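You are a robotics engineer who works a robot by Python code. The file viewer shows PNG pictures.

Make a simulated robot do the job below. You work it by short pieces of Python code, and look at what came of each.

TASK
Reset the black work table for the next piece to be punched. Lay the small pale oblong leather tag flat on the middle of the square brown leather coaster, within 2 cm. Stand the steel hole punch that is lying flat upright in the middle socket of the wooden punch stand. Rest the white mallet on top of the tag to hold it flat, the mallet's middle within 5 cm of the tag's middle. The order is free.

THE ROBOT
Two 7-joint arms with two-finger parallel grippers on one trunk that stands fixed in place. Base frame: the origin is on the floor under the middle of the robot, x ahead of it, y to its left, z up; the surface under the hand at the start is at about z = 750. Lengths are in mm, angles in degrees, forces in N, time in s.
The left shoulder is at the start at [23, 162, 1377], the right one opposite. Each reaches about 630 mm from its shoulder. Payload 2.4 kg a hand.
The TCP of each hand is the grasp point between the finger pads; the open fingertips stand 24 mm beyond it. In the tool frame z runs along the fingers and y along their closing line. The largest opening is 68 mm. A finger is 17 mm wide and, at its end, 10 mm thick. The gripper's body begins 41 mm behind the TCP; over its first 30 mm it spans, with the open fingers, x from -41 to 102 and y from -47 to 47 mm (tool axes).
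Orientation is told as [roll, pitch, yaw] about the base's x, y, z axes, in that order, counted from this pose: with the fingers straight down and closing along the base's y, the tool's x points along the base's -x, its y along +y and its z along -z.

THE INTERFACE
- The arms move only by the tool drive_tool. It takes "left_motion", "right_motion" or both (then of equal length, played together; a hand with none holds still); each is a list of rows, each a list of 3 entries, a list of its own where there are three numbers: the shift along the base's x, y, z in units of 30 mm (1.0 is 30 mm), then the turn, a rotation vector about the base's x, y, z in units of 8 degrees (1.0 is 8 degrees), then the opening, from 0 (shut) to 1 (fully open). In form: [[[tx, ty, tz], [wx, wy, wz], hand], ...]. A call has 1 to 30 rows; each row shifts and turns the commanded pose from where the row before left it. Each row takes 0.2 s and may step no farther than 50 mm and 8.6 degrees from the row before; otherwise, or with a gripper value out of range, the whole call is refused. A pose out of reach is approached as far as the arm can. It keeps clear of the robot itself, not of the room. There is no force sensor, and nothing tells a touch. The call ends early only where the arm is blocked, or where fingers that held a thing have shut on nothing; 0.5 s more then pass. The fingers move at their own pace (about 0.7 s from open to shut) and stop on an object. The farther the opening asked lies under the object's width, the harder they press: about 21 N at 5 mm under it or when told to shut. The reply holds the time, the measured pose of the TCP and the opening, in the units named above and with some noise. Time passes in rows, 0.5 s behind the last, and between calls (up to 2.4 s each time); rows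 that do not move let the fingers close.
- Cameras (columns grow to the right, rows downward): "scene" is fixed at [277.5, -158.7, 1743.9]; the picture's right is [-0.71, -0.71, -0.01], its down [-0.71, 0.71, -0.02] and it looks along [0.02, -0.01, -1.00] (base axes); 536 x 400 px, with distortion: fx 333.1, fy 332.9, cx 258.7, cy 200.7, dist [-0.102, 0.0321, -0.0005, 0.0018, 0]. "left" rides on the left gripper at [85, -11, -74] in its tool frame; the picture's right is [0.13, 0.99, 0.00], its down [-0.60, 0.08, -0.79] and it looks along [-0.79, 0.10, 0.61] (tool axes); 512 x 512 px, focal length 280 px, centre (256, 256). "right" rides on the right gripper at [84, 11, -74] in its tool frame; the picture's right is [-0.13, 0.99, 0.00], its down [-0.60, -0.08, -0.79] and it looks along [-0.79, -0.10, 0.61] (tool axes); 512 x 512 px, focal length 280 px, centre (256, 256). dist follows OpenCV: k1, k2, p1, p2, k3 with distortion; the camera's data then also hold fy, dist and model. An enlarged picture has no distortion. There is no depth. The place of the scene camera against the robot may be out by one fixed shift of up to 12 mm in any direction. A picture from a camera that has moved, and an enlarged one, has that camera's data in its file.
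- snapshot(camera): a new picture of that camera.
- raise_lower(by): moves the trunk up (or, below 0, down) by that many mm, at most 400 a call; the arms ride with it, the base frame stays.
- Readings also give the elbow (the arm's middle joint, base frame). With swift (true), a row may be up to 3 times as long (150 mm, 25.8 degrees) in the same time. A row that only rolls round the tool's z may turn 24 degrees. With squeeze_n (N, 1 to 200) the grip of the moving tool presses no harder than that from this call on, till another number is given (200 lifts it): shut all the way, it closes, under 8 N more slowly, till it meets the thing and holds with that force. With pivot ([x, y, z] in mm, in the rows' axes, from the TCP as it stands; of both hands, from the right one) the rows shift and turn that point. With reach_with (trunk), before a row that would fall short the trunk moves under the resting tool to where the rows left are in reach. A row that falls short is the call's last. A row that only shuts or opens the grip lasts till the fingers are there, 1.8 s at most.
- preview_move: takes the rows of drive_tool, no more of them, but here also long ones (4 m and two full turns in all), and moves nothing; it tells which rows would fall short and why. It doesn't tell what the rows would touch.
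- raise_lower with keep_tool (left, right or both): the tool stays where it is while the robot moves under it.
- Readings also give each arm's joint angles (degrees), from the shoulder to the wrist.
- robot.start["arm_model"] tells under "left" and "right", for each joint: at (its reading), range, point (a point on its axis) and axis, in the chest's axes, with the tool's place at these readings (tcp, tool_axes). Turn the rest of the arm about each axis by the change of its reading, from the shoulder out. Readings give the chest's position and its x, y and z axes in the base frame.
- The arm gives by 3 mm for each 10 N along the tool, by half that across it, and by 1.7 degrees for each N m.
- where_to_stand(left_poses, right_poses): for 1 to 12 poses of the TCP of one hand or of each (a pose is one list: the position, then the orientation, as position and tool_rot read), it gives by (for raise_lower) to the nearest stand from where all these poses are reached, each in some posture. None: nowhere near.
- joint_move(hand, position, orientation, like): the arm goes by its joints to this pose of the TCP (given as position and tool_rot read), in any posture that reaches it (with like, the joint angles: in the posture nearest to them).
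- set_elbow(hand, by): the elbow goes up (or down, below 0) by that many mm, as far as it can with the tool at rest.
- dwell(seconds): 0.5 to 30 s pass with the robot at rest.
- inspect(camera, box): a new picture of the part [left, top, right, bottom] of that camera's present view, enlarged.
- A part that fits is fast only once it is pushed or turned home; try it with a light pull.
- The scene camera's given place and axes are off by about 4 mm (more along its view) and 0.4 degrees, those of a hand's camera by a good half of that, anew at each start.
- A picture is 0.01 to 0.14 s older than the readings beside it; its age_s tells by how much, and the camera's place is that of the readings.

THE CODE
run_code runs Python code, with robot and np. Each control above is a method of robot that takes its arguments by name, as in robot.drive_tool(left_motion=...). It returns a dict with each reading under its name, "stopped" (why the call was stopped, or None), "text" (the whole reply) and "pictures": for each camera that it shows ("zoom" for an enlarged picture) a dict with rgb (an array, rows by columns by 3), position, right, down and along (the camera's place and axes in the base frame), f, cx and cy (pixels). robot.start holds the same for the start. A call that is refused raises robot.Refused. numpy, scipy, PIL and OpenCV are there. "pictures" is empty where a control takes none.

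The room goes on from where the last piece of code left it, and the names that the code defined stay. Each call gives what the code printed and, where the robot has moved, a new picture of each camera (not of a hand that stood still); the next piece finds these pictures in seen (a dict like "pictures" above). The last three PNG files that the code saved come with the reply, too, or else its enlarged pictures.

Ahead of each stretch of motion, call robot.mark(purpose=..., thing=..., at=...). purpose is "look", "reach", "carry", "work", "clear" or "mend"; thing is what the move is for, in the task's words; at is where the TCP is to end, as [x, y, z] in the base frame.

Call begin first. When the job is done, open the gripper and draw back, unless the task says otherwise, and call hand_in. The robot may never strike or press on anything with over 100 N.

Request:
begin()

```text
The code runs in /workdir/runs/start0.
time_s: 0.0
left_position: [288.3, 262.0, 995.2]
left_tool_rot: [0.0, 0.0, 0.1]
left_width: 67.8
left_joint angles: [6.8, 37.9, -16.5, 93.5, 38.0, -88.5, 15.1]
left_elbow: [68.1, 304.8, 1186.6]
right_position: [237.3, -225.7, 1001.2]
right_tool_rot: [0.0, 0.0, 0.0]
right_width: 68.1
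right_joint angles: [3.4, 52.4, -33.9, 111.3, 43.6, -81.1, 37.7]
right_elbow: [51.3, -342.8, 1219.9]
trunk travel left (down, up): [-590.0, 260.0]
chest position: [6.5, -0.9, 1376.7]
chest axes: [[0.9999, 0.0002, -0.015], [-0.0002, 1.0, 0.0001], [0.015, -0.0001, 0.9999]]
at 0 s; pictures: scene, right, left
```

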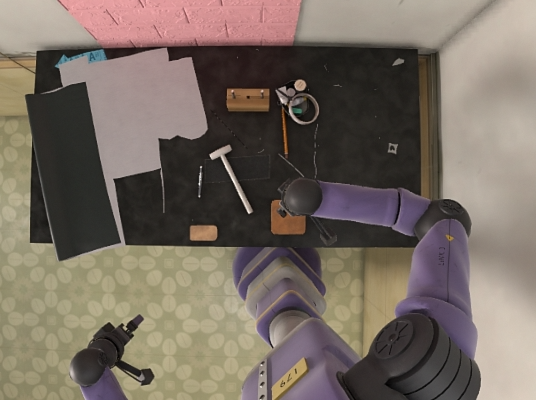

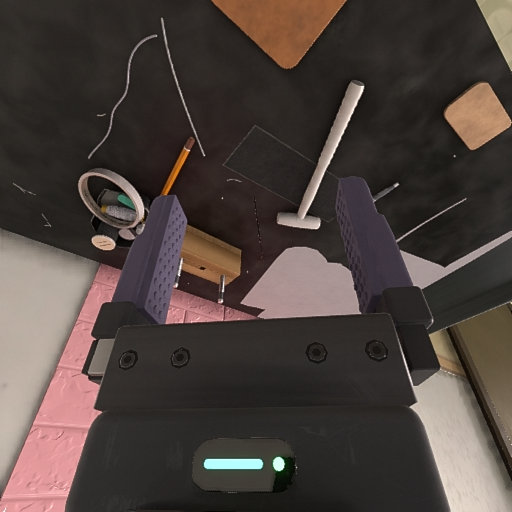

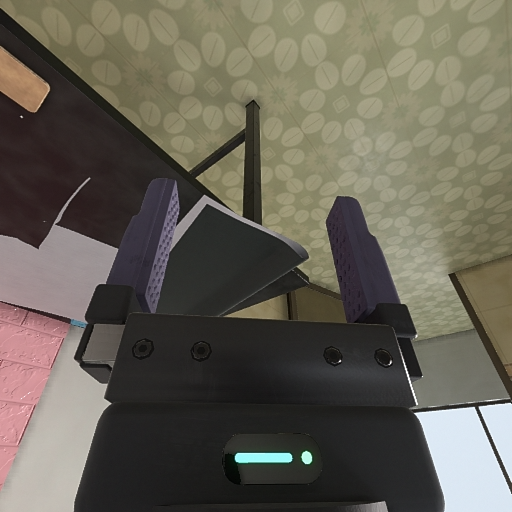

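```python
import json
from PIL import Image
print(robot.start.keys())
print(robot.start['arm_model'])
for k,v in robot.start['pictures'].items():
    print(k,{a:b for a,b in v.items() if a!='rgb'})
def save(p,n): Image.fromarray(p['rgb']).save(n)
Z={}
for n,b in dict(a=[170,70,330,250],b=[215,75,285,125],c=[175,150,235,210]).items():
    r=robot.inspect(camera='scene',box=b)
    Z[n]=r['pictures']['zoom']; save(Z[n],n+'.png')
    print(n,Z[n]['rgb'].shape,{a:b for a,b in Z[n].items() if a!='rgb'})
```

```text
dict_keys(['stopped', 'text', 'time_s', 'left_position', 'left_tool_rot', 'left_width', 'left_joint angles', 'left_elbow', 'right_position', 'right_tool_rot', 'right_width', 'right_joint angles', 'right_elbow', 'trunk travel left (down, up)', 'chest position', 'chest axes', 'pictures', 'arm_model'])
{'left': {'at': [6.82, 37.88, -16.52, 93.46, 37.98, -88.55, 15.15], 'range': [[-66.0, 170.0], [-23.0, 147.0], [-147.0, 147.0], [2.0, 144.0], [-164.0, 164.0], [-115.0, 115.0], [-172.0, 172.0]], 'point': [[16.2, 101.2, 0.3], [16.2, 162.4, 0.3], [23.1, 206.4, -56.0], [64.6, 303.3, -188.6], [136.9, 300.6, -209.9], [281.8, 261.4, -211.3], [282.7, 261.4, -266.3]], 'axis': [[0.0, -1.0, 0.0001], [0.9926, 0.0, 0.1215], [-0.0959, -0.6139, 0.7835], [-0.2107, -0.7568, -0.6187], [-0.9653, 0.2611, 0.0093], [-0.2611, -0.9653, -0.0043], [-0.0166, 0.0001, 0.9999]], 'slides': [False, False, False, False, False, False, False], 'tcp': [284.6, 261.4, -377.3], 'tool_axes': [[-0.9999, -0.0002, -0.0166], [-0.0002, 1.0, -0.0001], [0.0166, -0.0001, -0.9999]]}, 'right': {'at': [3.37, 52.43, -33.87, 111.27, 43.64, -81.05, 37.69], 'range': [[-66.0, 170.0], [-23.0, 147.0], [-147.0, 147.0], [2.0, 144.0], [-164.0, 164.0], [-115.0, 115.0], [-172.0, 172.0]], 'point': [[16.2, -101.0, 0.3], [16.2, -162.1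, 0.3], [18.9, -219.0, -43.4], [47.6, -342.8, -155.5], [112.1, -316.3, -184.1], [229.8, -225.6, -205.5], [230.7, -225.6, -260.5]], 'axis': [[0.0, -1.0, 0.0001], [-0.9981, 0.0, -0.0615], [0.0375, -0.7927, -0.6085], [0.5158, -0.5062, 0.6912], [0.784, 0.6041, -0.1426], [0.6116, -0.7911, 0.0112], [0.0172, -0.001, -0.9999]], 'slides': [False, False, False, False, False, False, False], 'tcp': [232.6, -225.7, -371.5], 'tool_axes': [[-0.9999, -0.0005, -0.0172], [-0.0004, 1.0, -0.001], [0.0172, -0.001, -0.9999]]}}
scene {'position': array([ 277.5, -158.7, 1743.9]), 'right': array([-0.707 , -0.7072, -0.0071]), 'down': array([-0.707 ,  0.7069, -0.0223]), 'along': array([ 0.0208, -0.0107, -0.9997]), 'f': 333.1, 'cx': 258.7, 'cy': 200.7, 'fy': 332.9, 'dist': array([-0.102 ,  0.0321, -0.0005,  0.0018,  0.    ]), 'model': 'radial', 'age_s': 0.025}
right {'position': array([ 150.8, -213.1, 1076.1]), 'right': array([ 0.1298,  0.9915, -0.0025]), 'down': array([ 0.6044, -0.0771,  0.793 ]), 'along': array([ 0.786 , -0.1044, -0.6093]), 'f': 280.3, 'cx': 256.0, 'cy': 256.0, 'age_s': 0.031}
left {'position': array([ 203.7,  249.9, 1069.5]), 'right': array([-1.280e-01,  9.918e-01,  2.000e-04]), 'down': array([0.6046, 0.078 , 0.7927]), 'along': array([ 0.7862,  0.1016, -0.6096]), 'f': 280.3, 'cx': 256.0, 'cy': 256.0, 'age_s': 0.027}
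a (396, 536, 3) {'position': array([ 277.5, -158.7, 1743.9]), 'right': array([-0.707 , -0.7072, -0.0071]), 'down': array([-0.707 ,  0.7069, -0.0223]), 'along': array([ 0.0208, -0.0107, -0.9997]), 'f': 717.5, 'cx': 287.7, 'cy': 288.0, 'age_s': 0.025}
b (396, 536, 3) {'position': array([ 277.5, -158.7, 1743.9]), 'right': array([-0.707 , -0.7072, -0.0071]), 'down': array([-0.707 ,  0.7069, -0.0223]), 'along': array([ 0.0208, -0.0107, -0.9997]), 'f': 2510.7, 'cx': 335.8, 'cy': 966.1, 'age_s': 0.025}
c (396, 536, 3) {'position': array([ 277.5, -158.7, 1743.9]), 'right': array([-0.707 , -0.7072, -0.0071]), 'down': array([-0.707 ,  0.7069, -0.0223]), 'along': array([ 0.0208, -0.0107, -0.9997]), 'f': 2174.7, 'cx': 621.3, 'cy': 334.4, 'age_s': 0.025}
at 0 s; pictures: a.png, b.png, c.png
```

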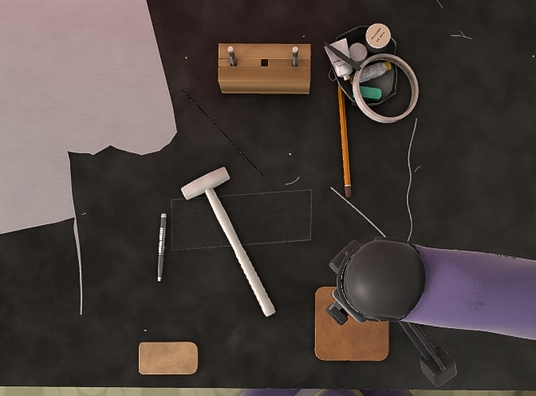

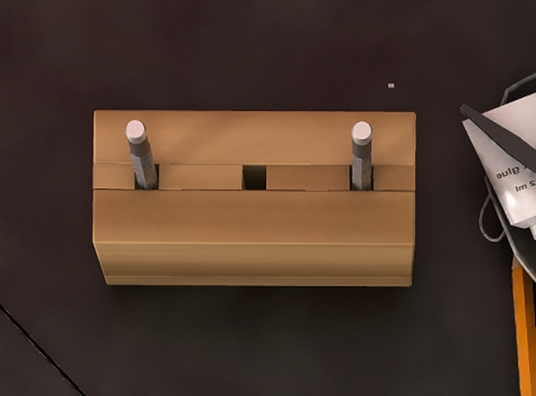

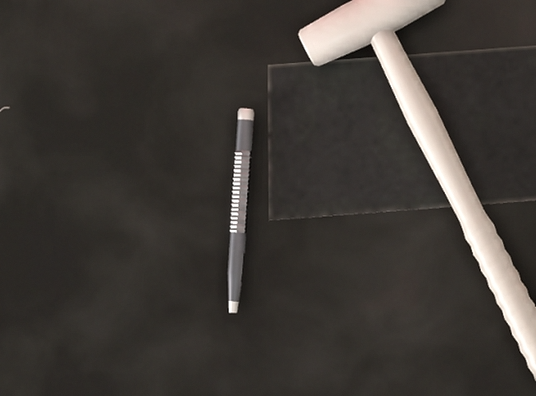

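```python
def zoom(cam,b,n):
    r=robot.inspect(camera=cam,box=b)
    Z[n]=r['pictures']['zoom']; save(Z[n],n+'.png'); return Z[n]
zoom('right',[165,215,265,315],'rs')
zoom('right',[420,65,512,165],'rt')
zoom('right',[250,65,430,245],'rm')
```

```text
at 0 s; pictures: rs.png, rt.png, rm.png
```

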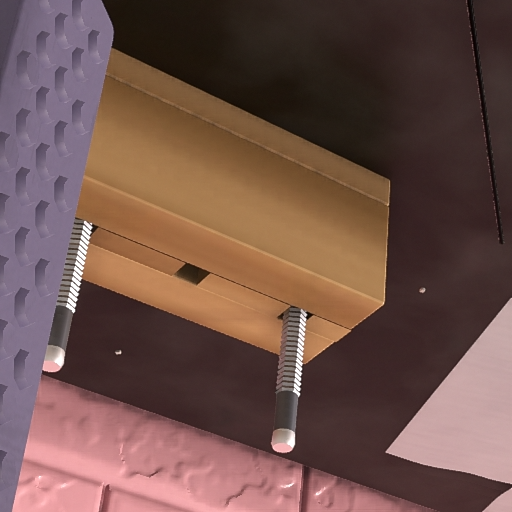

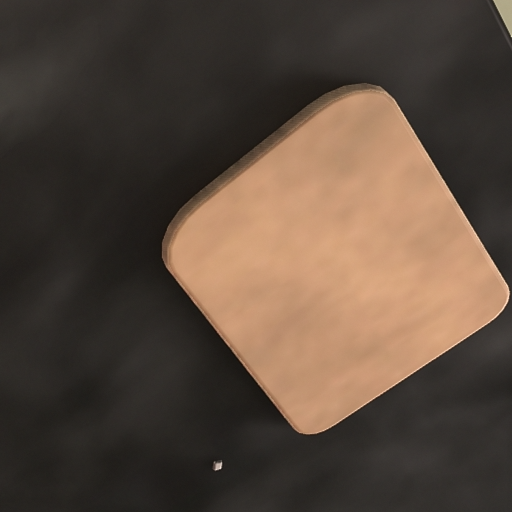

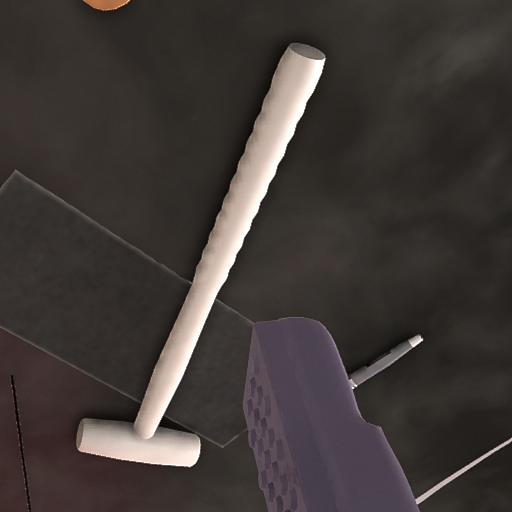

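```python
zoom('scene',[170,205,240,257],'st')
zoom('scene',[255,190,325,242],'sc')
zoom('scene',[183,138,291,218],'sm')
```

```text
at 0 s; pictures: st.png, sc.png, sm.png
```

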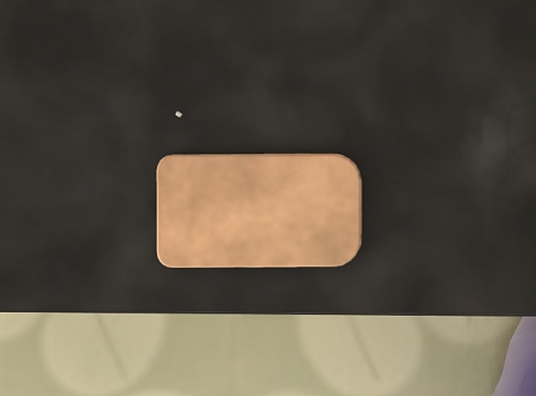

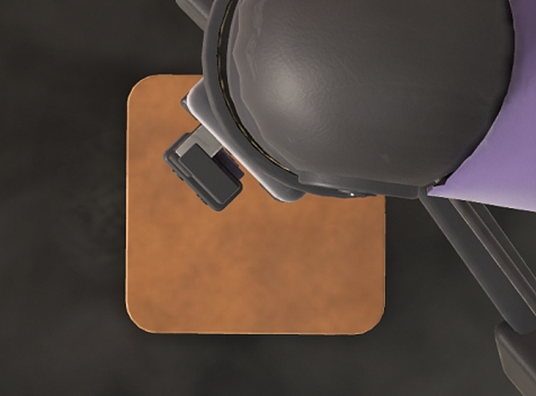

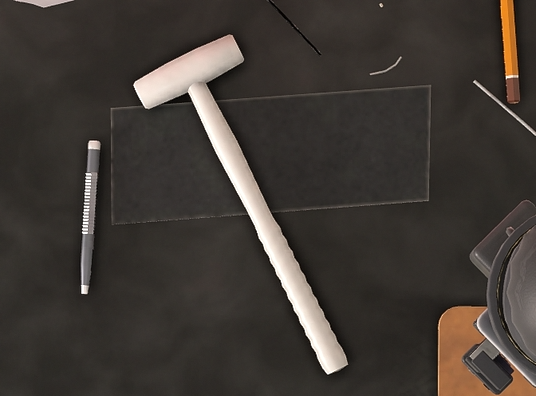

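```python
np.set_printoptions(precision=1,suppress=True,linewidth=160)
def ray(p,u,v):
    d=np.array(p['along'])+np.array(p['right'])*(u-p['cx'])/p['f']+np.array(p['down'])*(v-p['cy'])/p.get('fy',p['f'])
    return np.array(p['position'],float),d/np.linalg.norm(d)
def onz(p,u,v,z):
    o,d=ray(p,u,v); return o+d*(z-o[2])/d[2]
def tri(*obs):
    A=np.zeros((3,3));b=np.zeros(3);R=[]
    for p,u,v in obs:
        o,d=ray(p,u,v);M=np.eye(3)-np.outer(d,d);A+=M;b+=M@o;R.append((o,M))
    x=np.linalg.solve(A,b); return x,[round(float(np.linalg.norm(M@(x-o))),1) for o,M in R]
def proj(p,x):
    d=np.array(x,float)-p['position'];z=d@p['along']
    return np.array([p['cx']+p['f']*(d@p['right'])/z,p['cy']+p['f']*(d@p['down'])/z])
print('speck tag',tri((Z['st'],178.5,114),(Z['rt'],217,465)))
print('socket',tri((Z['b'],254.5,177.5),(Z['rs'],192,273)))
print('left punch top',tri((Z['b'],135.5,129),(Z['rs'],283,445)))
print('right punch top',tri((Z['b'],362,130),(Z['rs'],52,366)))
print('stand top corner FL',tri((Z['b'],93,241),(Z['rs'],385,302)))
print('stand bottom corner FL',tri((Z['b'],107,285),(Z['rs'],390,180)))
print('punch tip',tri((Z['c'],232.5,312),(Z['rm'],421,338)))
print('handle end',tri((Z['sm'],337,369),(Z['rm'],307,52)))
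print('head end R',tri((Z['sm'],238,48),(Z['rm'],80,435)))
print('sheet corner',tri((Z['sm'],429,200.5),(Z['rm'],16,170)))
print('sheet corner',tri((Z['sm'],111,108),(Z['rm'],222,447)))
for z in (750,755):
    print(z)
    print('tag',[onz(Z['st'],u,v,z) for u,v in [(157,154),(361,153),(361,267),(157,268)]])
    print('tag R',[onz(Z['rt'],u,v,z) for u,v in [(153,238),(376,66),(522,305),(305,446)]])
    print('coaster',[onz(Z['sc'],u,v,z) for u,v in [(127,74),(386,75),(385,335),(125,333)]])
    print('punch',[onz(Z['c'],u,v,z) for u,v in [(246,108),(232.5,313)]])
```

```text
speck tag (array([395.1,  13.8, 748.2]), [2.7, 2.7])
socket (array([ 530.7, -357.4,  799.3]), [1.0, 1.0])
left punch top (array([ 559.5, -328.8,  850.6]), [1.1, 1.1])
right punch top (array([ 501.7, -385.9,  850.9]), [0.9, 0.9])
stand top corner FL (array([ 557. , -296.7,  798.7]), [1.5, 1.5])
stand bottom corner FL (array([ 556.2, -296.4,  745.2]), [1.1, 1.1])
punch tip (array([429.9, -48.6, 750.9]), [2.6, 2.6])
handle end (array([ 288.2, -125.3,  751.1]), [2.3, 2.3])
head end R (array([ 470.1, -221.5,  755.6]), [1.3, 1.3])
sheet corner (array([ 322.8, -238.6,  740.8]), [1.7, 1.7])
sheet corner (array([ 500.7, -140.2,  745.8]), [2.0, 2.0])
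750
tag [array([391.4,  28.7, 750. ]), array([334.2, -29.1, 750. ]), array([302.2,   2.8, 750. ]), array([359.2,  60.5, 750. ])]
tag R [array([330. , -23.5, 750. ]), array([299.4,   8. , 750. ]), array([357.1,  66.8, 750. ]), array([389.2,  34.3, 750. ])]
coaster [array([ 273.1, -198.3,  750. ]), array([ 200.7, -270.1,  750. ]), array([ 129. , -197.4,  750. ]), array([ 201.7, -125.7,  750. ])]
punch [array([ 493.4, -121. ,  750. ]), array([431. , -50.4, 750. ])]
755
tag [array([390.8,  27.7, 755. ]), array([334. , -29.7, 755. ]), array([302.,   2., 755.]), array([358.8,  59.4, 755. ])]
tag R [array([327.3, -26.4, 755. ]), array([297.1,   4.6, 755. ]), array([353.9,  62.5, 755. ]), array([385.6,  30.5, 755. ])]
coaster [array([ 273.1, -198.1,  755. ]), array([ 201.1, -269.5,  755. ]), array([ 129.7, -197.2,  755. ]), array([ 202. , -125.9,  755. ])]
punch [array([ 492.3, -121.2,  755. ]), array([430.2, -50.9, 755. ])]
at 0 s; pictures: none, as the robot has not moved
```

```python
from scipy.spatial.transform import Rotation as Rot
R0=np.diag([-1.,1,-1])
def Rof(rpy): return Rot.from_euler('xyz',rpy,degrees=True).as_matrix()@R0
def rpyof(R): return Rot.from_matrix(R@R0.T).as_euler('xyz',degrees=True)
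def Rzx(z,x):
    z=np.array(z,float);z/=np.linalg.norm(z);x=np.array(x,float);x-=z*(x@z);x/=np.linalg.norm(x)
    return np.column_stack([x,np.cross(z,x),z])
def wts(name,*P):
    try:
        r=robot.where_to_stand(right_poses=[[float(a) for a in p] for p in P]); print(name,r['text'])
    except Exception as e: print(name,'ERR',e)
tag=[345,18,774,0,0,45]; co=[201,-198,779,0,0,45]; mal=[420,-173,776,0,0,-20]; pu=[483,-109,774,0,0,131.4]; pu2=[483,-109,774,0,0,-48.6]
Ri=Rzx([.707,-.707,-0.001],[0,0,1]); print(rpyof(Ri))
ins=[516.5,-343.3,840,*rpyof(Ri)]; ins2=[516.5,-343.3,900,*rpyof(Ri)]
wts('tag',tag);wts('co',co);wts('mal',mal);wts('pu',pu);wts('pu2',pu2);wts('ins',ins,ins2)
wts('tag co mal',tag,co,mal);wts('all',tag,co,mal,pu,ins,ins2)
```

```text
[  0.   89.9 135. ]
tag by: -300.0
co by: -200.0
mal by: -400.0
pu by: -500.0
pu2 by: -500.0
ins by: -400.0
tag co mal by: -300.0
all by: None
at 0 s; pictures: scene
```

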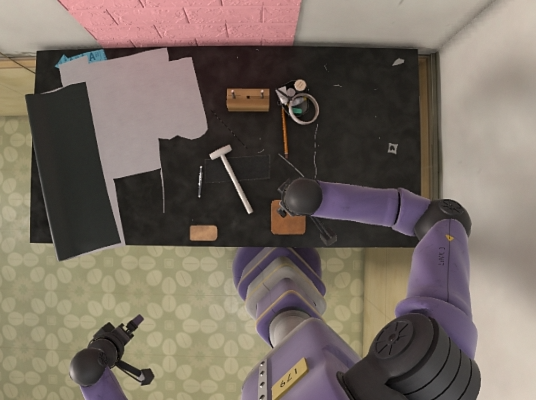

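```python
from scipy.optimize import least_squares
AM=robot.start['arm_model']['right']
at=np.array(AM['at']);PT=np.array(AM['point']);AX=np.array(AM['axis']);AX/=np.linalg.norm(AX,axis=1)[:,None];RG=np.array(AM['range'])
def fk(q):
    R=np.eye(3);t=np.zeros(3);pts=[]
    for i in range(7):
        pts.append(R@PT[i]+t)
        Ri_=Rot.from_rotvec(AX[i]*np.radians(q[i]-at[i])).as_matrix()
        t=R@(PT[i]-Ri_@PT[i])+t;R=R@Ri_
    return R@np.array(AM['tcp'])+t,R@np.array(AM['tool_axes']).T,np.array(pts)
C0=np.array(robot.start['chest position']);CA0=np.array(robot.start['chest axes']).T
def ik(p,R,C,CA=CA0,q0=None,n=1,seed=0):
    rng=np.random.default_rng(seed);out=[]
    for k in range(n):
        qs=np.array(q0,float) if (q0 is not None and k==0) else rng.uniform(RG[:,0],RG[:,1])
        qs=np.clip(qs,RG[:,0]+1.1,RG[:,1]-1.1)
        def f(q):
            a,B,_=fk(q);return np.r_[CA@a+C-p,200*Rot.from_matrix(CA@B@R.T).as_rotvec(),0.002*(q-qs)]
        s=least_squares(f,qs,bounds=(RG[:,0]+1,RG[:,1]-1),max_nfev=60)
        e=np.linalg.norm(s.fun[:6]);out.append((e,s.x,(CA@fk(s.x)[2].T).T+C))
    return out
print(CA0@fk(at)[0]+C0)
for dz in (-250,-300,-400):
    print('---',dz)
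    for n,p in dict(tag=tag,co=co,cohi=[201,-198,830,0,0,45],mal=mal,pu=[474,-99,774,0,0,131.4],ins=ins,ins2=ins2).items():
        o=[s for s in ik(np.array(p[:3]),Rof(p[3:]),C0+[0,0,dz],q0=at,n=8)]
        ok=[s for s in o if s[0]<1]
        print(n,len(ok),'first',round(o[0][0],1),o[0][1],'elbow',o[0][2][3])
```

```text
[ 233.5 -226.5 1001.7]
--- -250
tag 3 first 0.0 [ 56.4   5.5 -82.8  66.2  57.2 -79.6  16.5] elbow [ 223.4 -160.1  993.9]
co 4 first 0.0 [  6.   59.1 -43.3 125.7  43.7 -83.    7.5] elbow [  54.6 -359.   990.8]
cohi 3 first 0.0 [  8.8  63.4 -37.8 135.4  51.8 -90.7  11. ] elbow [  60.4 -369.7 1009.3]
mal 7 first 0.0 [ 47.2  17.4 -39.3  50.7  38.4 -85.2  36.3] elbow [ 205.9 -218.5  980.8]
pu 0 first 23.6 [  68.    -1.2  -93.7   13.    87.2  -63.2 -115.8] elbow [ 242.3 -131.9 1033.3]
ins 0 first 12.1 [ 53.7  14.2 -90.6  13.  -30.7 -52.8 -42.5] elbow [ 213.  -196.1  983.1]
ins2 5 first 0.0 [ 60.1  30.3 -91.2  46.2 -22.5 -67.2 -57. ] elbow [ 211.7 -261.  1014.4]
--- -300
tag 2 first 0.0 [ 53.4   6.5 -68.4  76.4  50.1 -94.7  15.9] elbow [ 219.9 -165.8  938.8]
co 3 first 0.0 [  8.7  63.3 -37.9 135.2  51.6 -90.6  10.9] elbow [  60.2 -369.5  959. ]
cohi 2 first 0.0 [ 15.3  66.9 -33.2 142.3  63.  -97.5  15.1] elbow [  70.9 -377.5  978.8]
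mal 7 first 0.0 [ 48.6  21.2 -38.   63.1  40.7 -96.   40.5] elbow [ 206.4 -234.5  938.6]
pu 0 first 10.1 [  72.7   -1.5  -81.4   13.    76.8  -72.7 -116.4] elbow [ 250.7 -130.7 1006.8]
ins 5 first 0.0 [ 59.5  27.9 -92.7  41.3 -22.5 -65.6 -54.4] elbow [ 213.4 -251.6  959.7]
ins2 5 first 0.0 [ 63.   38.5 -84.9  62.6 -21.  -71.9 -68.2] elbow [ 204.  -291.4  984.1]
--- -400
tag 2 first 0.0 [  67.3    8.7  -67.3   86.4   64.7 -105.8   24.4] elbow [ 247.1 -175.3  890.5]
co 0 first 9.3 [  19.3   59.6  -19.6  143.    74.8 -114.    15.3] elbow [  87.2 -364.9  862.8]
cohi 0 first 10.6 [  40.7   65.8  -27.4  143.    92.6 -114.    22.6] elbow [ 110.8 -376.1  908. ]
mal 6 first 0.0 [  57.8   24.4  -36.2   74.1   47.3 -112.8   46. ] elbow [ 222.5 -247.8  872.7]
pu 5 first 0.0 [  78.4    4.8  -59.    31.1   58.1  -94.  -109.6] elbow [ 260.3 -160.4  938.5]
ins 5 first 0.0 [ 65.9  42.6 -81.3  70.9 -18.5 -74.1 -75.7] elbow [ 200.1 -305.8  899. ]
ins2 5 first 0.0 [ 77.7  46.9 -87.6  78.7  -9.2 -77.3 -81.1] elbow [ 200.9 -319.8  936.8]
at 0 s; pictures: none, as the robot has not moved
```

```python
zoom('scene',[200,215,450,400],'body')
zoom('left',[0,20,130,150],'lt')
print([onz(Z['st'],u,v,748) for u,v in [(0,312),(536,316)]])
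```

```text
[array([391.2, 117.6, 748. ]), array([239.2, -32.5, 748. ])]
at 0 s; pictures: body.png, lt.png
```

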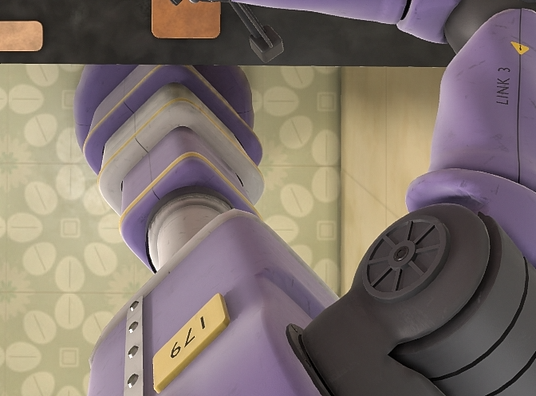

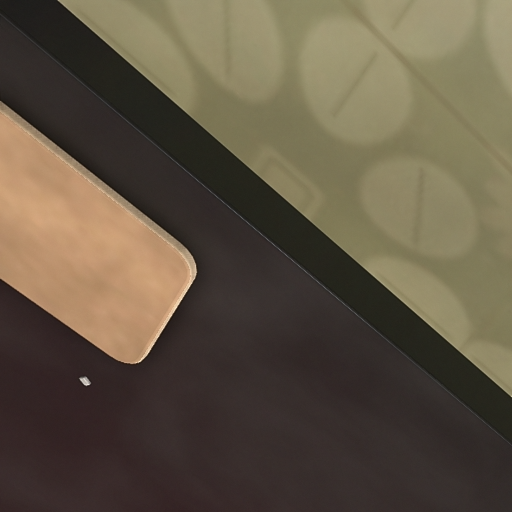

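```python
print('speck L+R',tri((Z['lt'],85,381),(Z['rt'],217,465)))
print('speck L+S',tri((Z['lt'],85,381),(Z['st'],178.5,114)))
print('all',tri((Z['lt'],85,381),(Z['st'],178.5,114),(Z['rt'],217,465)))
r=robot.snapshot(camera='right'); print(r.keys()); print(r['text'])
for dz in (-100,-200,-250):
    o=ik(np.array([237.3,-225.7,1001.2]),Rof([0,0,0]),C0+[0,0,dz],q0=at)[0];print(dz,round(o[0],1),o[1])
o=ik(np.array([237.3,-225.7,880]),Rof([0,0,0]),C0+[0,0,-250],q0=at)[0];print(dz,round(o[0],1),o[1])
o=ik(np.array([345,18,1060]),Rof([0,0,45]),C0,q0=at)[0];print(round(o[0],1),o[1])
for dz in (-180,-200,-220,-240):
    for p in (tag,mal):
        o=ik(np.array(p[:3]),Rof(p[3:]),C0+[0,0,dz],q0=at)[0];print(dz,round(o[0],1),o[1])
```

```text
speck L+R (array([388.3,  10.7, 756. ]), [0.5, 0.5])
speck L+S (array([393.5,   9.4, 753.4]), [3.1, 3.1])
all (array([391.9,  10.7, 754.1]), [2.5, 4.2, 2.9])
dict_keys(['stopped', 'text', 'taken', 'pictures'])
taken
-100 0.0 [  9.7  61.  -25.7 128.1  58.4 -96.4  45.2]
-200 0.0 [  27.    65.2  -19.8  135.4   79.9 -111.5   53.3]
-250 0.0 [  46.6   69.1  -28.1  134.4   93.2 -114.    57.9]
-250 0.0 [  13.2   62.9  -23.3  131.4   64.  -100.6   47.5]
0.0 [ 53.9   6.6 -71.8  73.9  51.5 -90.8  16.1]
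-180 0.0 [ 48.1  -4.8 -78.6  40.2  50.3 -67.3   3.8]
-180 7.4 [ 52.5   4.5 -31.5  13.   30.4 -61.7  22.7]
-200 0.0 [ 48.   -1.1 -75.5  50.2  47.6 -73.5   7. ]
-200 0.0 [ 52.    8.1 -40.   22.1  37.8 -68.3  26.7]
-220 0.0 [ 51.3   2.1 -79.2  57.6  51.8 -76.3  11.4]
-220 0.0 [ 47.9  13.  -38.2  38.4  36.1 -77.3  31.8]
-240 0.0 [ 52.7   4.2 -78.1  63.6  52.3 -80.3  13.6]
-240 0.0 [ 47.1  16.1 -38.9  47.2  37.4 -82.9  34.9]
at 0 s; pictures: none, as the robot has not moved
```

```python
for i in range(4):
    p=robot.snapshot(camera='right')['pictures']['right'];print(p['position'],np.round(p['along'],4).tolist())
robot.mark(purpose='reach',thing='small pale oblong leather tag',at=[344,17,775])
r=robot.raise_lower(by=-220,keep_tool='right');print(r['text'])
```

```text
[ 150.8 -213.1 1076.1] [0.786, -0.1044, -0.6093]
[ 150.8 -213.1 1076.1] [0.786, -0.1044, -0.6093]
[ 150.8 -213.1 1076.1] [0.786, -0.1044, -0.6093]
[ 150.8 -213.1 1076.1] [0.786, -0.1044, -0.6093]
time_s: 3.8
left_position: [287.3, 261.3, 774.6]
left_tool_rot: [0.0, 0.0, 0.1]
left_width: 67.8
left_joint angles: [6.6, 40.5, -16.2, 98.2, 39.4, -87.9, 17.6]
left_elbow: [70.1, 313.1, 969.9]
right_position: [237.3, -225.7, 1001.9]
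right_tool_rot: [-0.1, 0.1, 0.0]
right_width: 68.1
right_joint angles: [28.9, 66.8, -11.7, 140.7, 87.1, -115.2, 57.3]
right_elbow: [102.5, -380.1, 1074.7]
trunk travel left (down, up): [-370.0, 480.0]
chest position: [23.1, -0.5, 1156.6]
chest axes: [[0.9968, 0.0, -0.0799], [0.0, 1.0, 0.0002], [0.0799, -0.0002, 0.9968]]
at 4 s; pictures: scene, left
```

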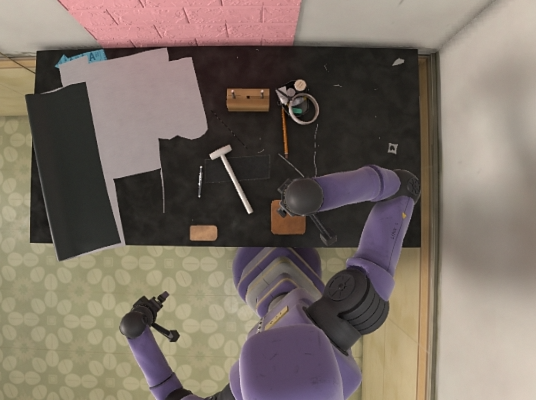

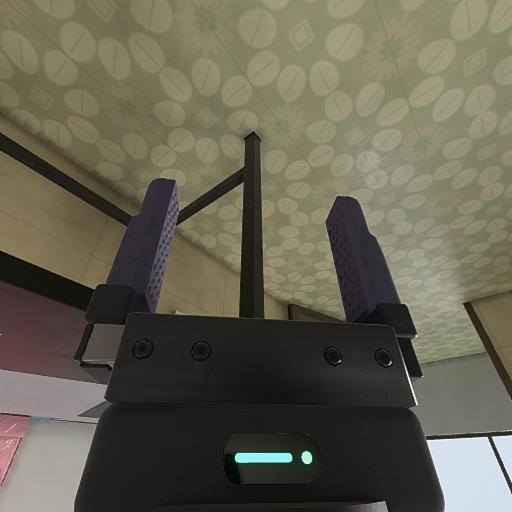

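```python
from scipy.interpolate import PchipInterpolator
from scipy.spatial.transform import Slerp
S=r
def cur(): return np.array(S['right_position'],float),Rof(S['right_tool_rot'])
def rows_to(pts,R1=None,g=1.0,g0=None,vmax=40,wmax=8,nmin=3,rot_span=(0,1),p0=None,Ra=None):
    a,B=cur()
    if p0 is None:p0=a
    if Ra is None:Ra=B
    if R1 is None:R1=Ra
    P=np.vstack([p0,np.atleast_2d(pts)]).astype(float)
    d=np.r_[0,np.cumsum(np.maximum(np.linalg.norm(np.diff(P,axis=0),axis=1),1e-3))];sp=PchipInterpolator(d/d[-1],P)
    rv=Rot.from_matrix(R1@Ra.T).as_rotvec(degrees=True)
    for n in range(nmin,31):
        t=np.linspace(0,1,n+1);s=0.35*t+0.65*(0.5-0.5*np.cos(np.pi*t))
        Q=sp(s);w=np.clip((s-rot_span[0])/(rot_span[1]-rot_span[0]),0,1)
        dq=np.diff(Q,axis=0);dw=np.diff(w)
        if np.linalg.norm(dq,axis=1).max()<=vmax and dw.max()*np.linalg.norm(rv)<=wmax:break
    if g0 is None:g0=g
    return [[(dq[i]/30).tolist(),(dw[i]*rv/8).tolist(),float(g0+(g-g0)*min(1,1.5*(i+1)/n))] for i in range(n)]
LOG=[]
def drive(rows,**k):
    global S
    S=robot.drive_tool(right_motion=rows,**k);LOG.append(S)
    print('stop',S['stopped'],'| t',S['time_s'],'pos',S['right_position'],'rot',S['right_tool_rot'],'w',S['right_width'],'q',S['right_joint angles'],'elb',S['right_elbow'],'chest',S['chest position'])
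    return S
rows=rows_to([[343,15,835]],Rof([0,0,45.3]))
print(len(rows),robot.preview_move(right_motion=rows+[[[0,0,-2],[0,0,0],1]])['text'])
robot.mark(purpose='reach',thing='small pale oblong leather tag',at=[343,15,835])
drive(rows)
```

```text
11 every row is in reach
stop None | t 6.9 pos [342.6, 15.1, 834.6] rot [0.0, 0.0, 45.5] w 68.1 q [58.5, 10.9, -77.8, 82.5, 54.5, -89.2, 22.5] elb [234.4, -181.9, 1020.6] chest [24.4, 1.5, 1156.0]
at 7 s; pictures: scene, right
```

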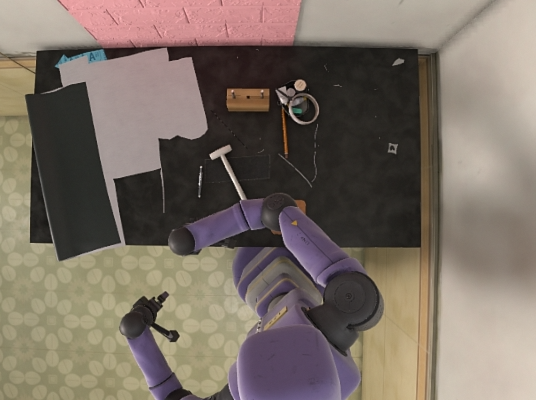

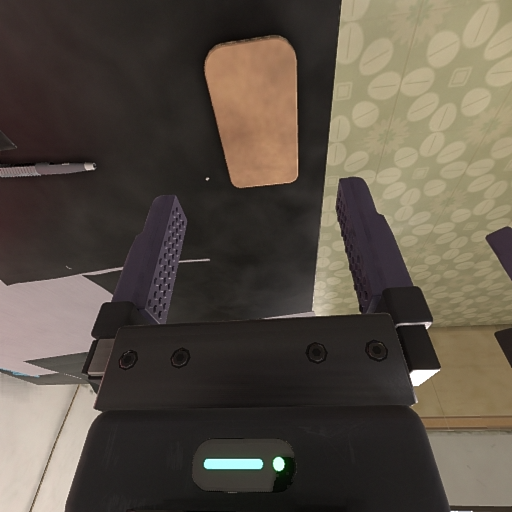

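```python
P1=seen['right'];S1=S
print({a:b for a,b in P1.items() if a!='rgb'})
a,B=cur();print('cam in tool',B.T@(P1['position']-a),np.round(B.T@P1['along'],4).tolist(),np.round(B.T@P1['right'],4).tolist())
zoom('right',[165,25,340,200],'t1');zoom('right',[0,115,110,225],'p1');zoom('right',[130,120,400,390],'f1')
```

```text
{'position': array([275. , -35.8, 909.7]), 'right': array([-0.6,  0.8, -0. ]), 'down': array([0.5, 0.4, 0.8]), 'along': array([ 0.6,  0.5, -0.6]), 'f': 280.3, 'cx': 256.0, 'cy': 256.0, 'age_s': 0.018}
cam in tool [ 83.7  12.5 -75.1] [-0.7859, -0.1036, 0.6098] [-0.13, 0.9915, 0.001]
at 7 s; pictures: t1.png, p1.png, f1.png
```

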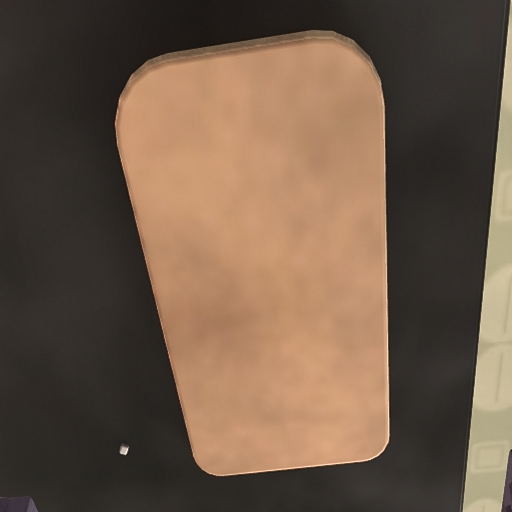

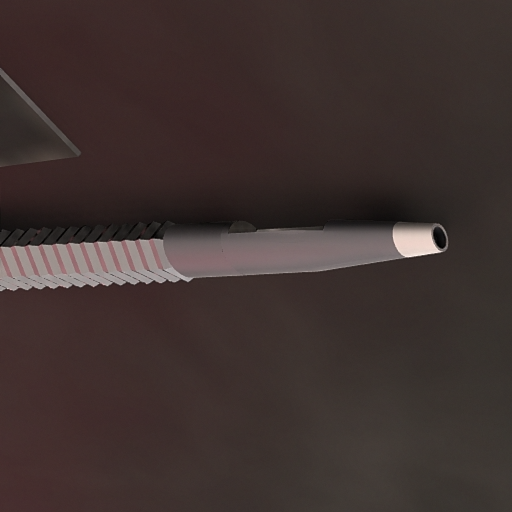

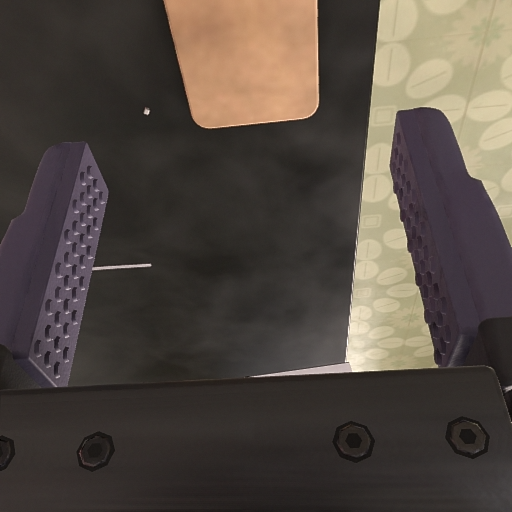

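```python
print('speck',tri((Z['t1'],124,450),(Z['rt'],217,465)), tri((Z['t1'],124,450),(Z['lt'],85,381)))
print('punch tip',tri((Z['p1'],439.5,237.5),(Z['rm'],421,338)))
print('sheet corner',tri((Z['p1'],80,154),(Z['sm'],112,224.5)))
print('punch tip sc',tri((Z['p1'],439.5,237.5),(Z['c'],232.5,313)))
a,B=cur()
def toolplane(p,u,v,ax,val,S_=None):
    S_=S_ or S;a=np.array(S_['right_position']);B=Rof(S_['right_tool_rot'])
    o,d=ray(p,u,v);o=B.T@(o-a);d=B.T@d;return o+d*(val-o[ax])/d[ax]
print('finger L inner tip corners',toolplane(Z['f1'],86,142,1,-34),toolplane(Z['f1'],108,192,1,-34))
print('finger R inner tip corners',toolplane(Z['f1'],397,111,1,34),toolplane(Z['f1'],390,165,1,34))
for z in (752,754,756,758):
    c=np.array([onz(Z['t1'],u,v,z) for u,v in [(104,75),(384,29),(389,458),(199,478)]])
    print(z,c.mean(0),np.linalg.norm(c-np.roll(c,1,0),axis=1),np.degrees(np.arctan2(*(c[2]-c[1])[1::-1])),np.degrees(np.arctan2(*(c[3]-c[0])[1::-1])))
c=np.array([onz(Z['st'],u,v,755) for u,v in [(157,154),(360,153),(360,267),(157,268)]]);print(c.mean(0),np.linalg.norm(c-np.roll(c,1,0),axis=1))
# thickness from near edge
for z in (750,751,752,753,754): print(z,onz(Z['t1'],235,41.5,z), onz(Z['t1'],236,51,756))
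```

```text
speck (array([386.9,  10.2, 756.1]), [0.6, 0.6]) (array([388.1,  10.5, 755.3]), [1.1, 1.1])
punch tip (array([420.5, -50.9, 758.9]), [1.0, 1.0])
sheet corner (array([449.2, -93.4, 745.5]), [1.5, 1.5])
punch tip sc (array([431.2, -51.1, 746.8]), [1.1, 1.1])
finger L inner tip corners [  6.5 -34.   22.9] [ -9.8 -34.   22.4]
finger R inner tip corners [17.4 34.   8.4] [ 3.5 34.   8.6]
752 [340.1  16.5 752. ] [81.9 45.  82.1 45.3] 45.33760018386677 45.09384004738454
754 [339.3  15.8 754. ] [80.9 44.4 81.1 44.7] 45.337600183866776 45.093840047384575
756 [338.5  15.1 756. ] [79.8 43.8 80.  44.2] 45.337600183866755 45.09384004738455
758 [337.6  14.5 758. ] [78.8 43.2 79.  43.6] 45.337600183866755 45.09384004738457
[346.5  15.  755. ] [45.  80.4 45.  80.4]
750 [311.2 -14.  750. ] [310.7 -14.  756. ]
751 [310.9 -14.1 751. ] [310.7 -14.  756. ]
752 [310.7 -14.3 752. ] [310.7 -14.  756. ]
753 [310.5 -14.4 753. ] [310.7 -14.  756. ]
754 [310.3 -14.5 754. ] [310.7 -14.  756. ]
at 7 s; pictures: none, as the robot has not moved
```

```python
robot.mark(purpose='reach',thing='small pale oblong leather tag',at=[340.3,14.3,794])
drive(rows_to([[340.3,14.3,794]],Rof([0,0,45.2]),g=0.9,g0=1,vmax=20))
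P2=robot.snapshot(camera='right')['pictures']['right'];S2=S
a,B=cur();print('cam in tool',B.T@(P2['position']-a),np.round(B.T@P2['along'],4).tolist(),np.round(B.T@P2['right'],4).tolist())
zoom('right',[160,50,360,250],'t2');
```

```text
stop None | t 7.9 pos [337.9, 14.9, 794.4] rot [0.1, -0.1, 45.1] w 61.1 q [54.4, 9.5, -79.9, 76.1, 50.9, -82.7, 20.5] elb [227.8, -176.8, 1005.4] chest [24.3, 1.5, 1156.0]
cam in tool [ 84.6  10.9 -74.3] [-0.7865, -0.1048, 0.6085] [-0.1318, 0.9913, 0.0003]
at 8 s; pictures: scene, right, t2.png
```

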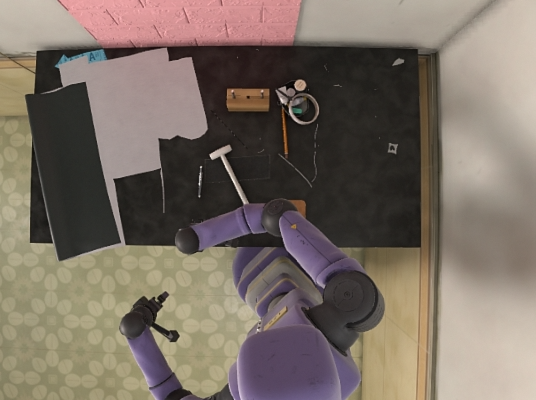

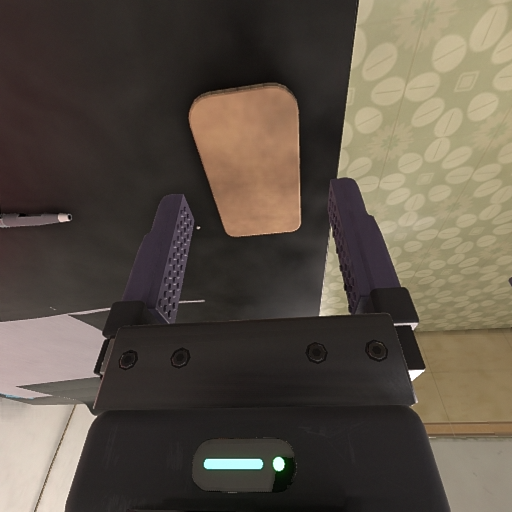

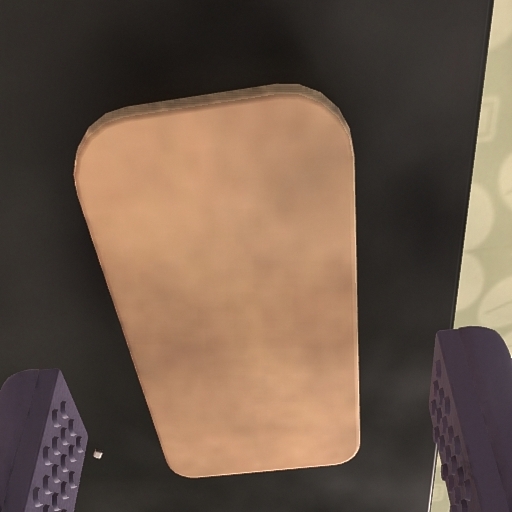

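```python
print(P1['position'],P2['position'],P2['position']-P1['position'])
def fkS(S_):
    a,B,_=fk(np.array(S_['right_joint angles']));CA=np.array(S_['chest axes']).T
    return CA@a+np.array(S_['chest position']),CA@B
CT=np.array([84,11,-74.])
for s_,p in ((robot.start,robot.start['pictures']['right']),(S1,P1),(S2,P2)):
    print(s_['right_position'],fkS(s_)[0],p['position']-Rof(s_['right_tool_rot'])@CT)
zoom('right',[0,165,110,275],'p2')
print('speck',tri((Z['t1'],124,450),(Z['t2'],98,454.5)),tri((Z['rt'],217,465),(Z['t2'],98,454.5)))
for z in (752,754,756,758,760):
    c=np.array([onz(Z['t2'],u,v,z) for u,v in [(61,130),(353,87),(360,461),(175,480)]])
    print(z,c.mean(0),np.linalg.norm(c-np.roll(c,1,0),axis=1))
import cv2
def tagmask(p):
    im=p['rgb'].astype(int);m=((im[...,0]-im[...,1]>18)&(im[...,0]>105)).astype(np.uint8)
    cs,_=cv2.findContours(m,cv2.RETR_EXTERNAL,cv2.CHAIN_APPROX_NONE);return max(cs,key=cv2.contourArea)[:,0]
for z in (750,754,758,762):
    for n in ('rt','t1','t2','st'):
        c=tagmask(Z[n]);w=np.array([onz(Z[n],u+.5,v+.5,z)[:2] for u,v in c],np.float32)
        print(z,n,np.round(np.r_[cv2.minAreaRect(w)[0],cv2.minAreaRect(w)[1],cv2.minAreaRect(w)[2]],2).tolist())
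```

```text
[275.  -35.8 909.7] [270.5 -37.5 868.6] [ -4.5  -1.7 -41.1]
[237.3, -225.7, 1001.2] [ 233.6 -226.3 1001.8] [ 234.8 -224.1 1002.1]
[342.6, 15.1, 834.6] [340.5  15.3 834.5] [341.7  16.4 835.7]
[337.9, 14.9, 794.4] [336.5  14.1 794.2] [337.6  14.4 794.7]
speck (array([388.1,  10.4, 753.7]), [0.5, 0.5]) (array([386.5,   9.4, 756.4]), [0.8, 0.8])
752 [341.3  16.2 752. ] [83.1 45.  82.4 45.2]
754 [340.1  15.3 754. ] [81.6 44.2 80.9 44.4]
756 [338.9  14.4 756. ] [80.2 43.4 79.5 43.7]
758 [337.7  13.5 758. ] [78.8 42.7 78.1 42.9]
760 [336.5  12.5 760. ] [77.4 41.9 76.7 42.1]
750 rt [343.64, 20.55, 82.94, 45.15, 45.48]
750 t1 [340.65, 16.65, 84.69, 46.22, 45.5]
750 t2 [342.22, 16.4, 86.44, 46.74, 45.51]
750 st [346.63, 15.87, 81.69, 44.86, 45.05]
754 rt [341.27, 17.68, 81.93, 44.6, 45.48]
754 t1 [339.0, 15.33, 82.57, 45.06, 45.5]
754 t2 [339.8, 14.59, 83.52, 45.16, 45.51]
754 st [346.35, 15.17, 81.37, 44.67, 45.05]
758 rt [338.9, 14.82, 80.91, 44.05, 45.48]
758 t1 [337.36, 14.02, 80.45, 43.9, 45.5]
758 t2 [337.38, 12.77, 80.6, 43.58, 45.51]
758 st [346.07, 14.47, 81.04, 44.49, 45.05]
762 rt [336.54, 11.95, 79.89, 43.49, 45.48]
762 t1 [335.72, 12.7, 78.33, 42.74, 45.5]
762 t2 [334.96, 10.95, 77.69, 42.01, 45.51]
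762 st [345.8, 13.77, 80.71, 44.31, 45.05]
at 8 s; pictures: p2.png
```

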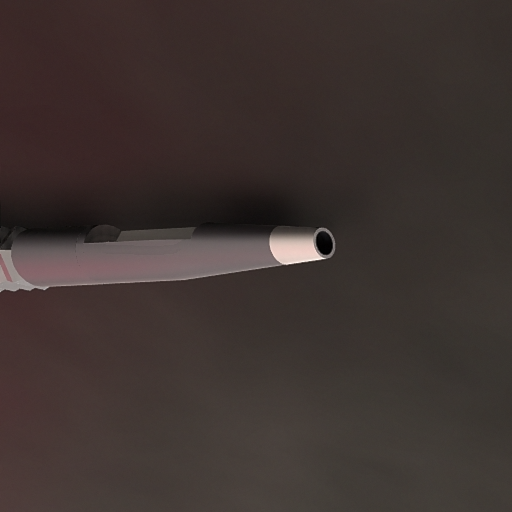

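```python
print('punch tip',tri((Z['p1'],439.5,237.5),(Z['p2'],324,243)))
robot.mark(purpose='reach',thing='small pale oblong leather tag',at=[338.5,14,778])
drive(rows_to([[338.7,14.2,778]],Rof([0,0,45.3]),g=0.85,g0=0.9,vmax=8))
P3=robot.snapshot(camera='right')['pictures']['right'];S3=S
print(P3['position']-P2['position'],fkS(S)[0])
zoom('right',[160,70,370,280],'t3');
```

```text
punch tip (array([421.4, -51.7, 756.6]), [0.5, 0.5])
stop None | t 8.8 pos [338.4, 13.3, 777.0] rot [0.1, 0.0, 45.1] w 58.0 q [53.1, 8.3, -80.4, 71.8, 50.0, -79.8, 18.6] elb [222.6, -175.6, 1000.6] chest [24.3, 1.6, 1156.0]
[  0.8  -0.3 -15.8] [337.7  13.2 778.2]
at 9 s; pictures: scene, right, t3.png
```

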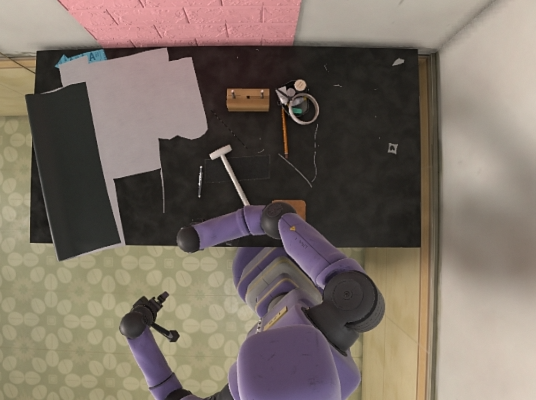

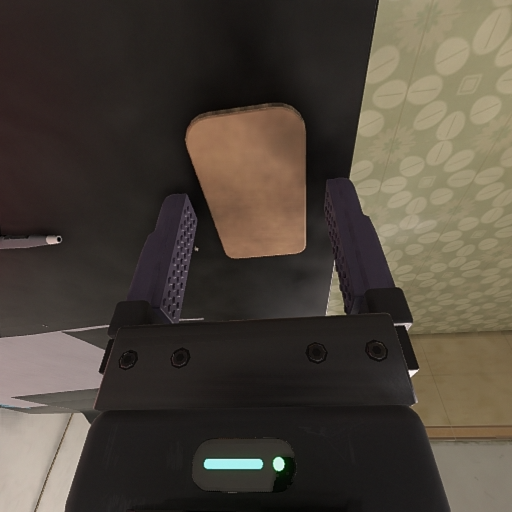

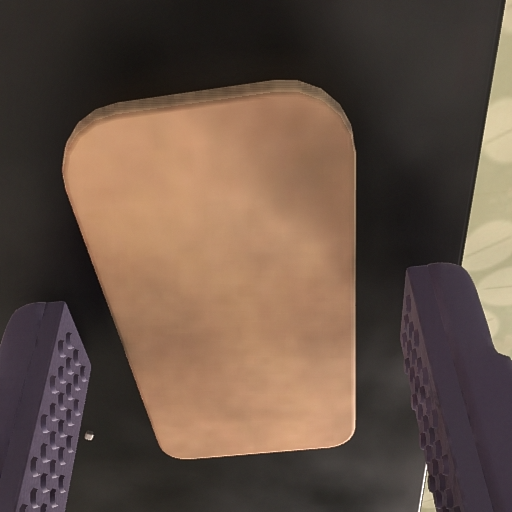

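```python
def dirtool(p,u,v):
    # ray in the camera's own axes -> nominal tool axes
    al=np.array([-0.7861,-0.1043,0.6093]);ri=np.array([-0.1305,0.9914,0.0013]);ri-=al*(ri@al);ri/=np.linalg.norm(ri);dn=np.cross(al,ri)
    return al+ri*(u-p['cx'])/p['f']+dn*(v-p['cy'])/p['f']
for n,w,L,Rr in (('f1',68.1,(86,142),(397,111)),('t2',61.1,(60,369),(436,331)),('t3',58,(65,302),(406.5,267))):
    a=dirtool(Z[n],*L);b=dirtool(Z[n],*Rr);print(w,np.round(a/a[2],4).tolist(),np.round(b/b[2],4).tolist(),round(b[1]/b[2]-a[1]/a[2],4))
for z in (756,757,758):
    for n in ('t1','t2','t3'):
        c=tagmask(Z[n]);w=np.array([onz(Z[n],u+.5,v+.5,z)[:2] for u,v in c],np.float32)
        print(z,n,np.round(np.r_[cv2.minAreaRect(w)[0],cv2.minAreaRect(w)[1],cv2.minAreaRect(w)[2]],2).tolist())
print('speck',tri((Z['t1'],124,450),(Z['t3'],89,436)))
for z in (751,752,753,754,755): print(z,onz(Z['t3'],200,88.5,z), onz(Z['t3'],201,102,757.5))
print(P3['position'])
```

```text
68.1 [-0.789, -0.4763, 1.0] [-0.7938, 0.2561, 1.0] 0.7324
61.1 [-0.7895, -0.4384, 1.0] [-0.7927, 0.2177, 1.0] 0.6561
58 [-0.7899, -0.4233, 1.0] [-0.7919, 0.2024, 1.0] 0.6258
756 t1 [338.18, 14.67, 81.51, 44.48, 45.5]
756 t2 [338.59, 13.68, 82.06, 44.37, 45.51]
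756 t3 [338.76, 14.17, 82.47, 44.52, 45.44]
757 t1 [337.77, 14.35, 80.98, 44.19, 45.5]
757 t2 [337.99, 13.22, 81.33, 43.98, 45.51]
757 t3 [338.07, 13.63, 81.62, 44.06, 45.44]
758 t1 [337.36, 14.02, 80.45, 43.9, 45.5]
758 t2 [337.38, 12.77, 80.6, 43.58, 45.51]
758 t3 [337.37, 13.09, 80.77, 43.6, 45.44]
speck (array([387.7,  10.3, 754.3]), [0.4, 0.4])
751 [310.7 -13.6 751. ] [309.6 -14.  757.5]
752 [310.4 -13.8 752. ] [309.6 -14.  757.5]
753 [310.  -14.1 753. ] [309.6 -14.  757.5]
754 [309.6 -14.3 754. ] [309.6 -14.  757.5]
755 [309.2 -14.5 755. ] [309.6 -14.  757.5]
[271.3 -37.8 852.8]
at 9 s; pictures: none, as the robot has not moved
```

```python
robot.mark(purpose='reach',thing='small pale oblong leather tag',at=[338.5,14,773])
drive([[[0,0,-3/30],[0,0,0],0.85],[[0,0,-2/30],[0,0,0],0.85],[[0,0,0],[0,0,0],0]],squeeze_n=12)
P4=robot.snapshot(camera='right')['pictures']['right'];S4=S
print(P4['position']-P3['position'],fkS(S)[0])
zoom('right',[160,70,370,280],'t4');
```

```text
stop None | t 10.9 pos [340.0, 11.3, 773.9] rot [0.0, 0.0, 45.5] w 43.3 q [52.8, 8.2, -80.5, 71.0, 49.9, -79.1, 17.7] elb [223.1, -168.8, 997.7] chest [24.1, 1.7, 1156.0]
[ 0.8 -0.6 -3.2] [337.7  12.4 774.7]
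at 11 s; pictures: scene, right, t4.png
```

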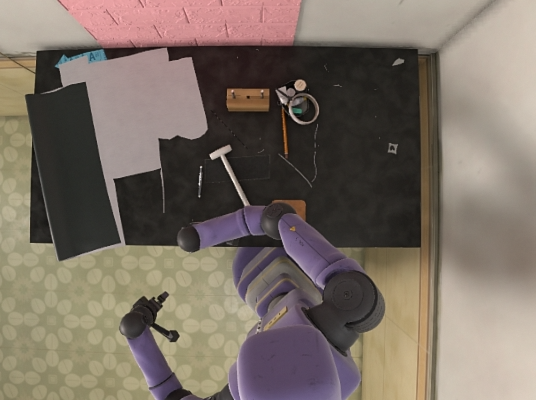

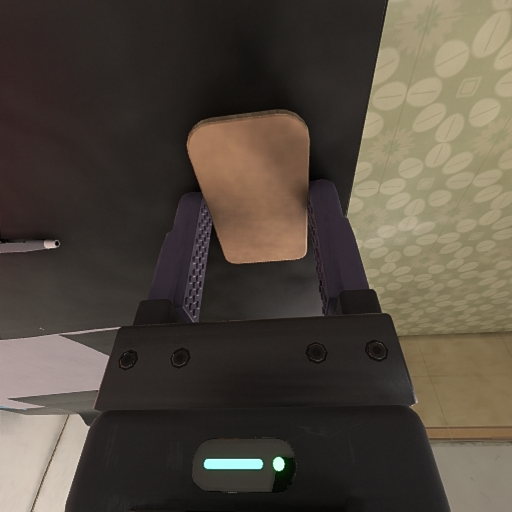

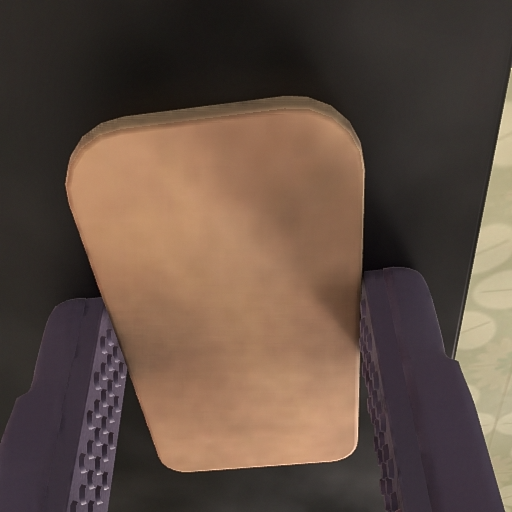

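```python
robot.mark(purpose='carry',thing='small pale oblong leather tag',at=[194,-199,800])
rows=rows_to([[336,8,808],[275,-80,835],[203,-186,822],[194,-199,800]],Rof([0,0,45.3]),g=0,vmax=32)
print(len(rows),robot.preview_move(right_motion=rows)['text'])
drive(rows)
P5=robot.snapshot(camera='right')['pictures']['right'];S5=S
print(P5['position'],fkS(S)[0])
zoom('right',[90,0,410,320],'t5');
```

```text
15 every row is in reach
stop None | t 14.9 pos [195.3, -196.5, 799.7] rot [0.1, -0.1, 45.0] w 43.3 q [35.8, 68.6, -81.7, 128.5, 42.3, -68.6, 22.8] elb [99.2, -374.6, 1063.7] chest [22.7, 0.2, 1156.6]
[ 128.  -248.9  872.3] [ 192.8 -197.9  798.4]
at 15 s; pictures: scene, right, t5.png
```

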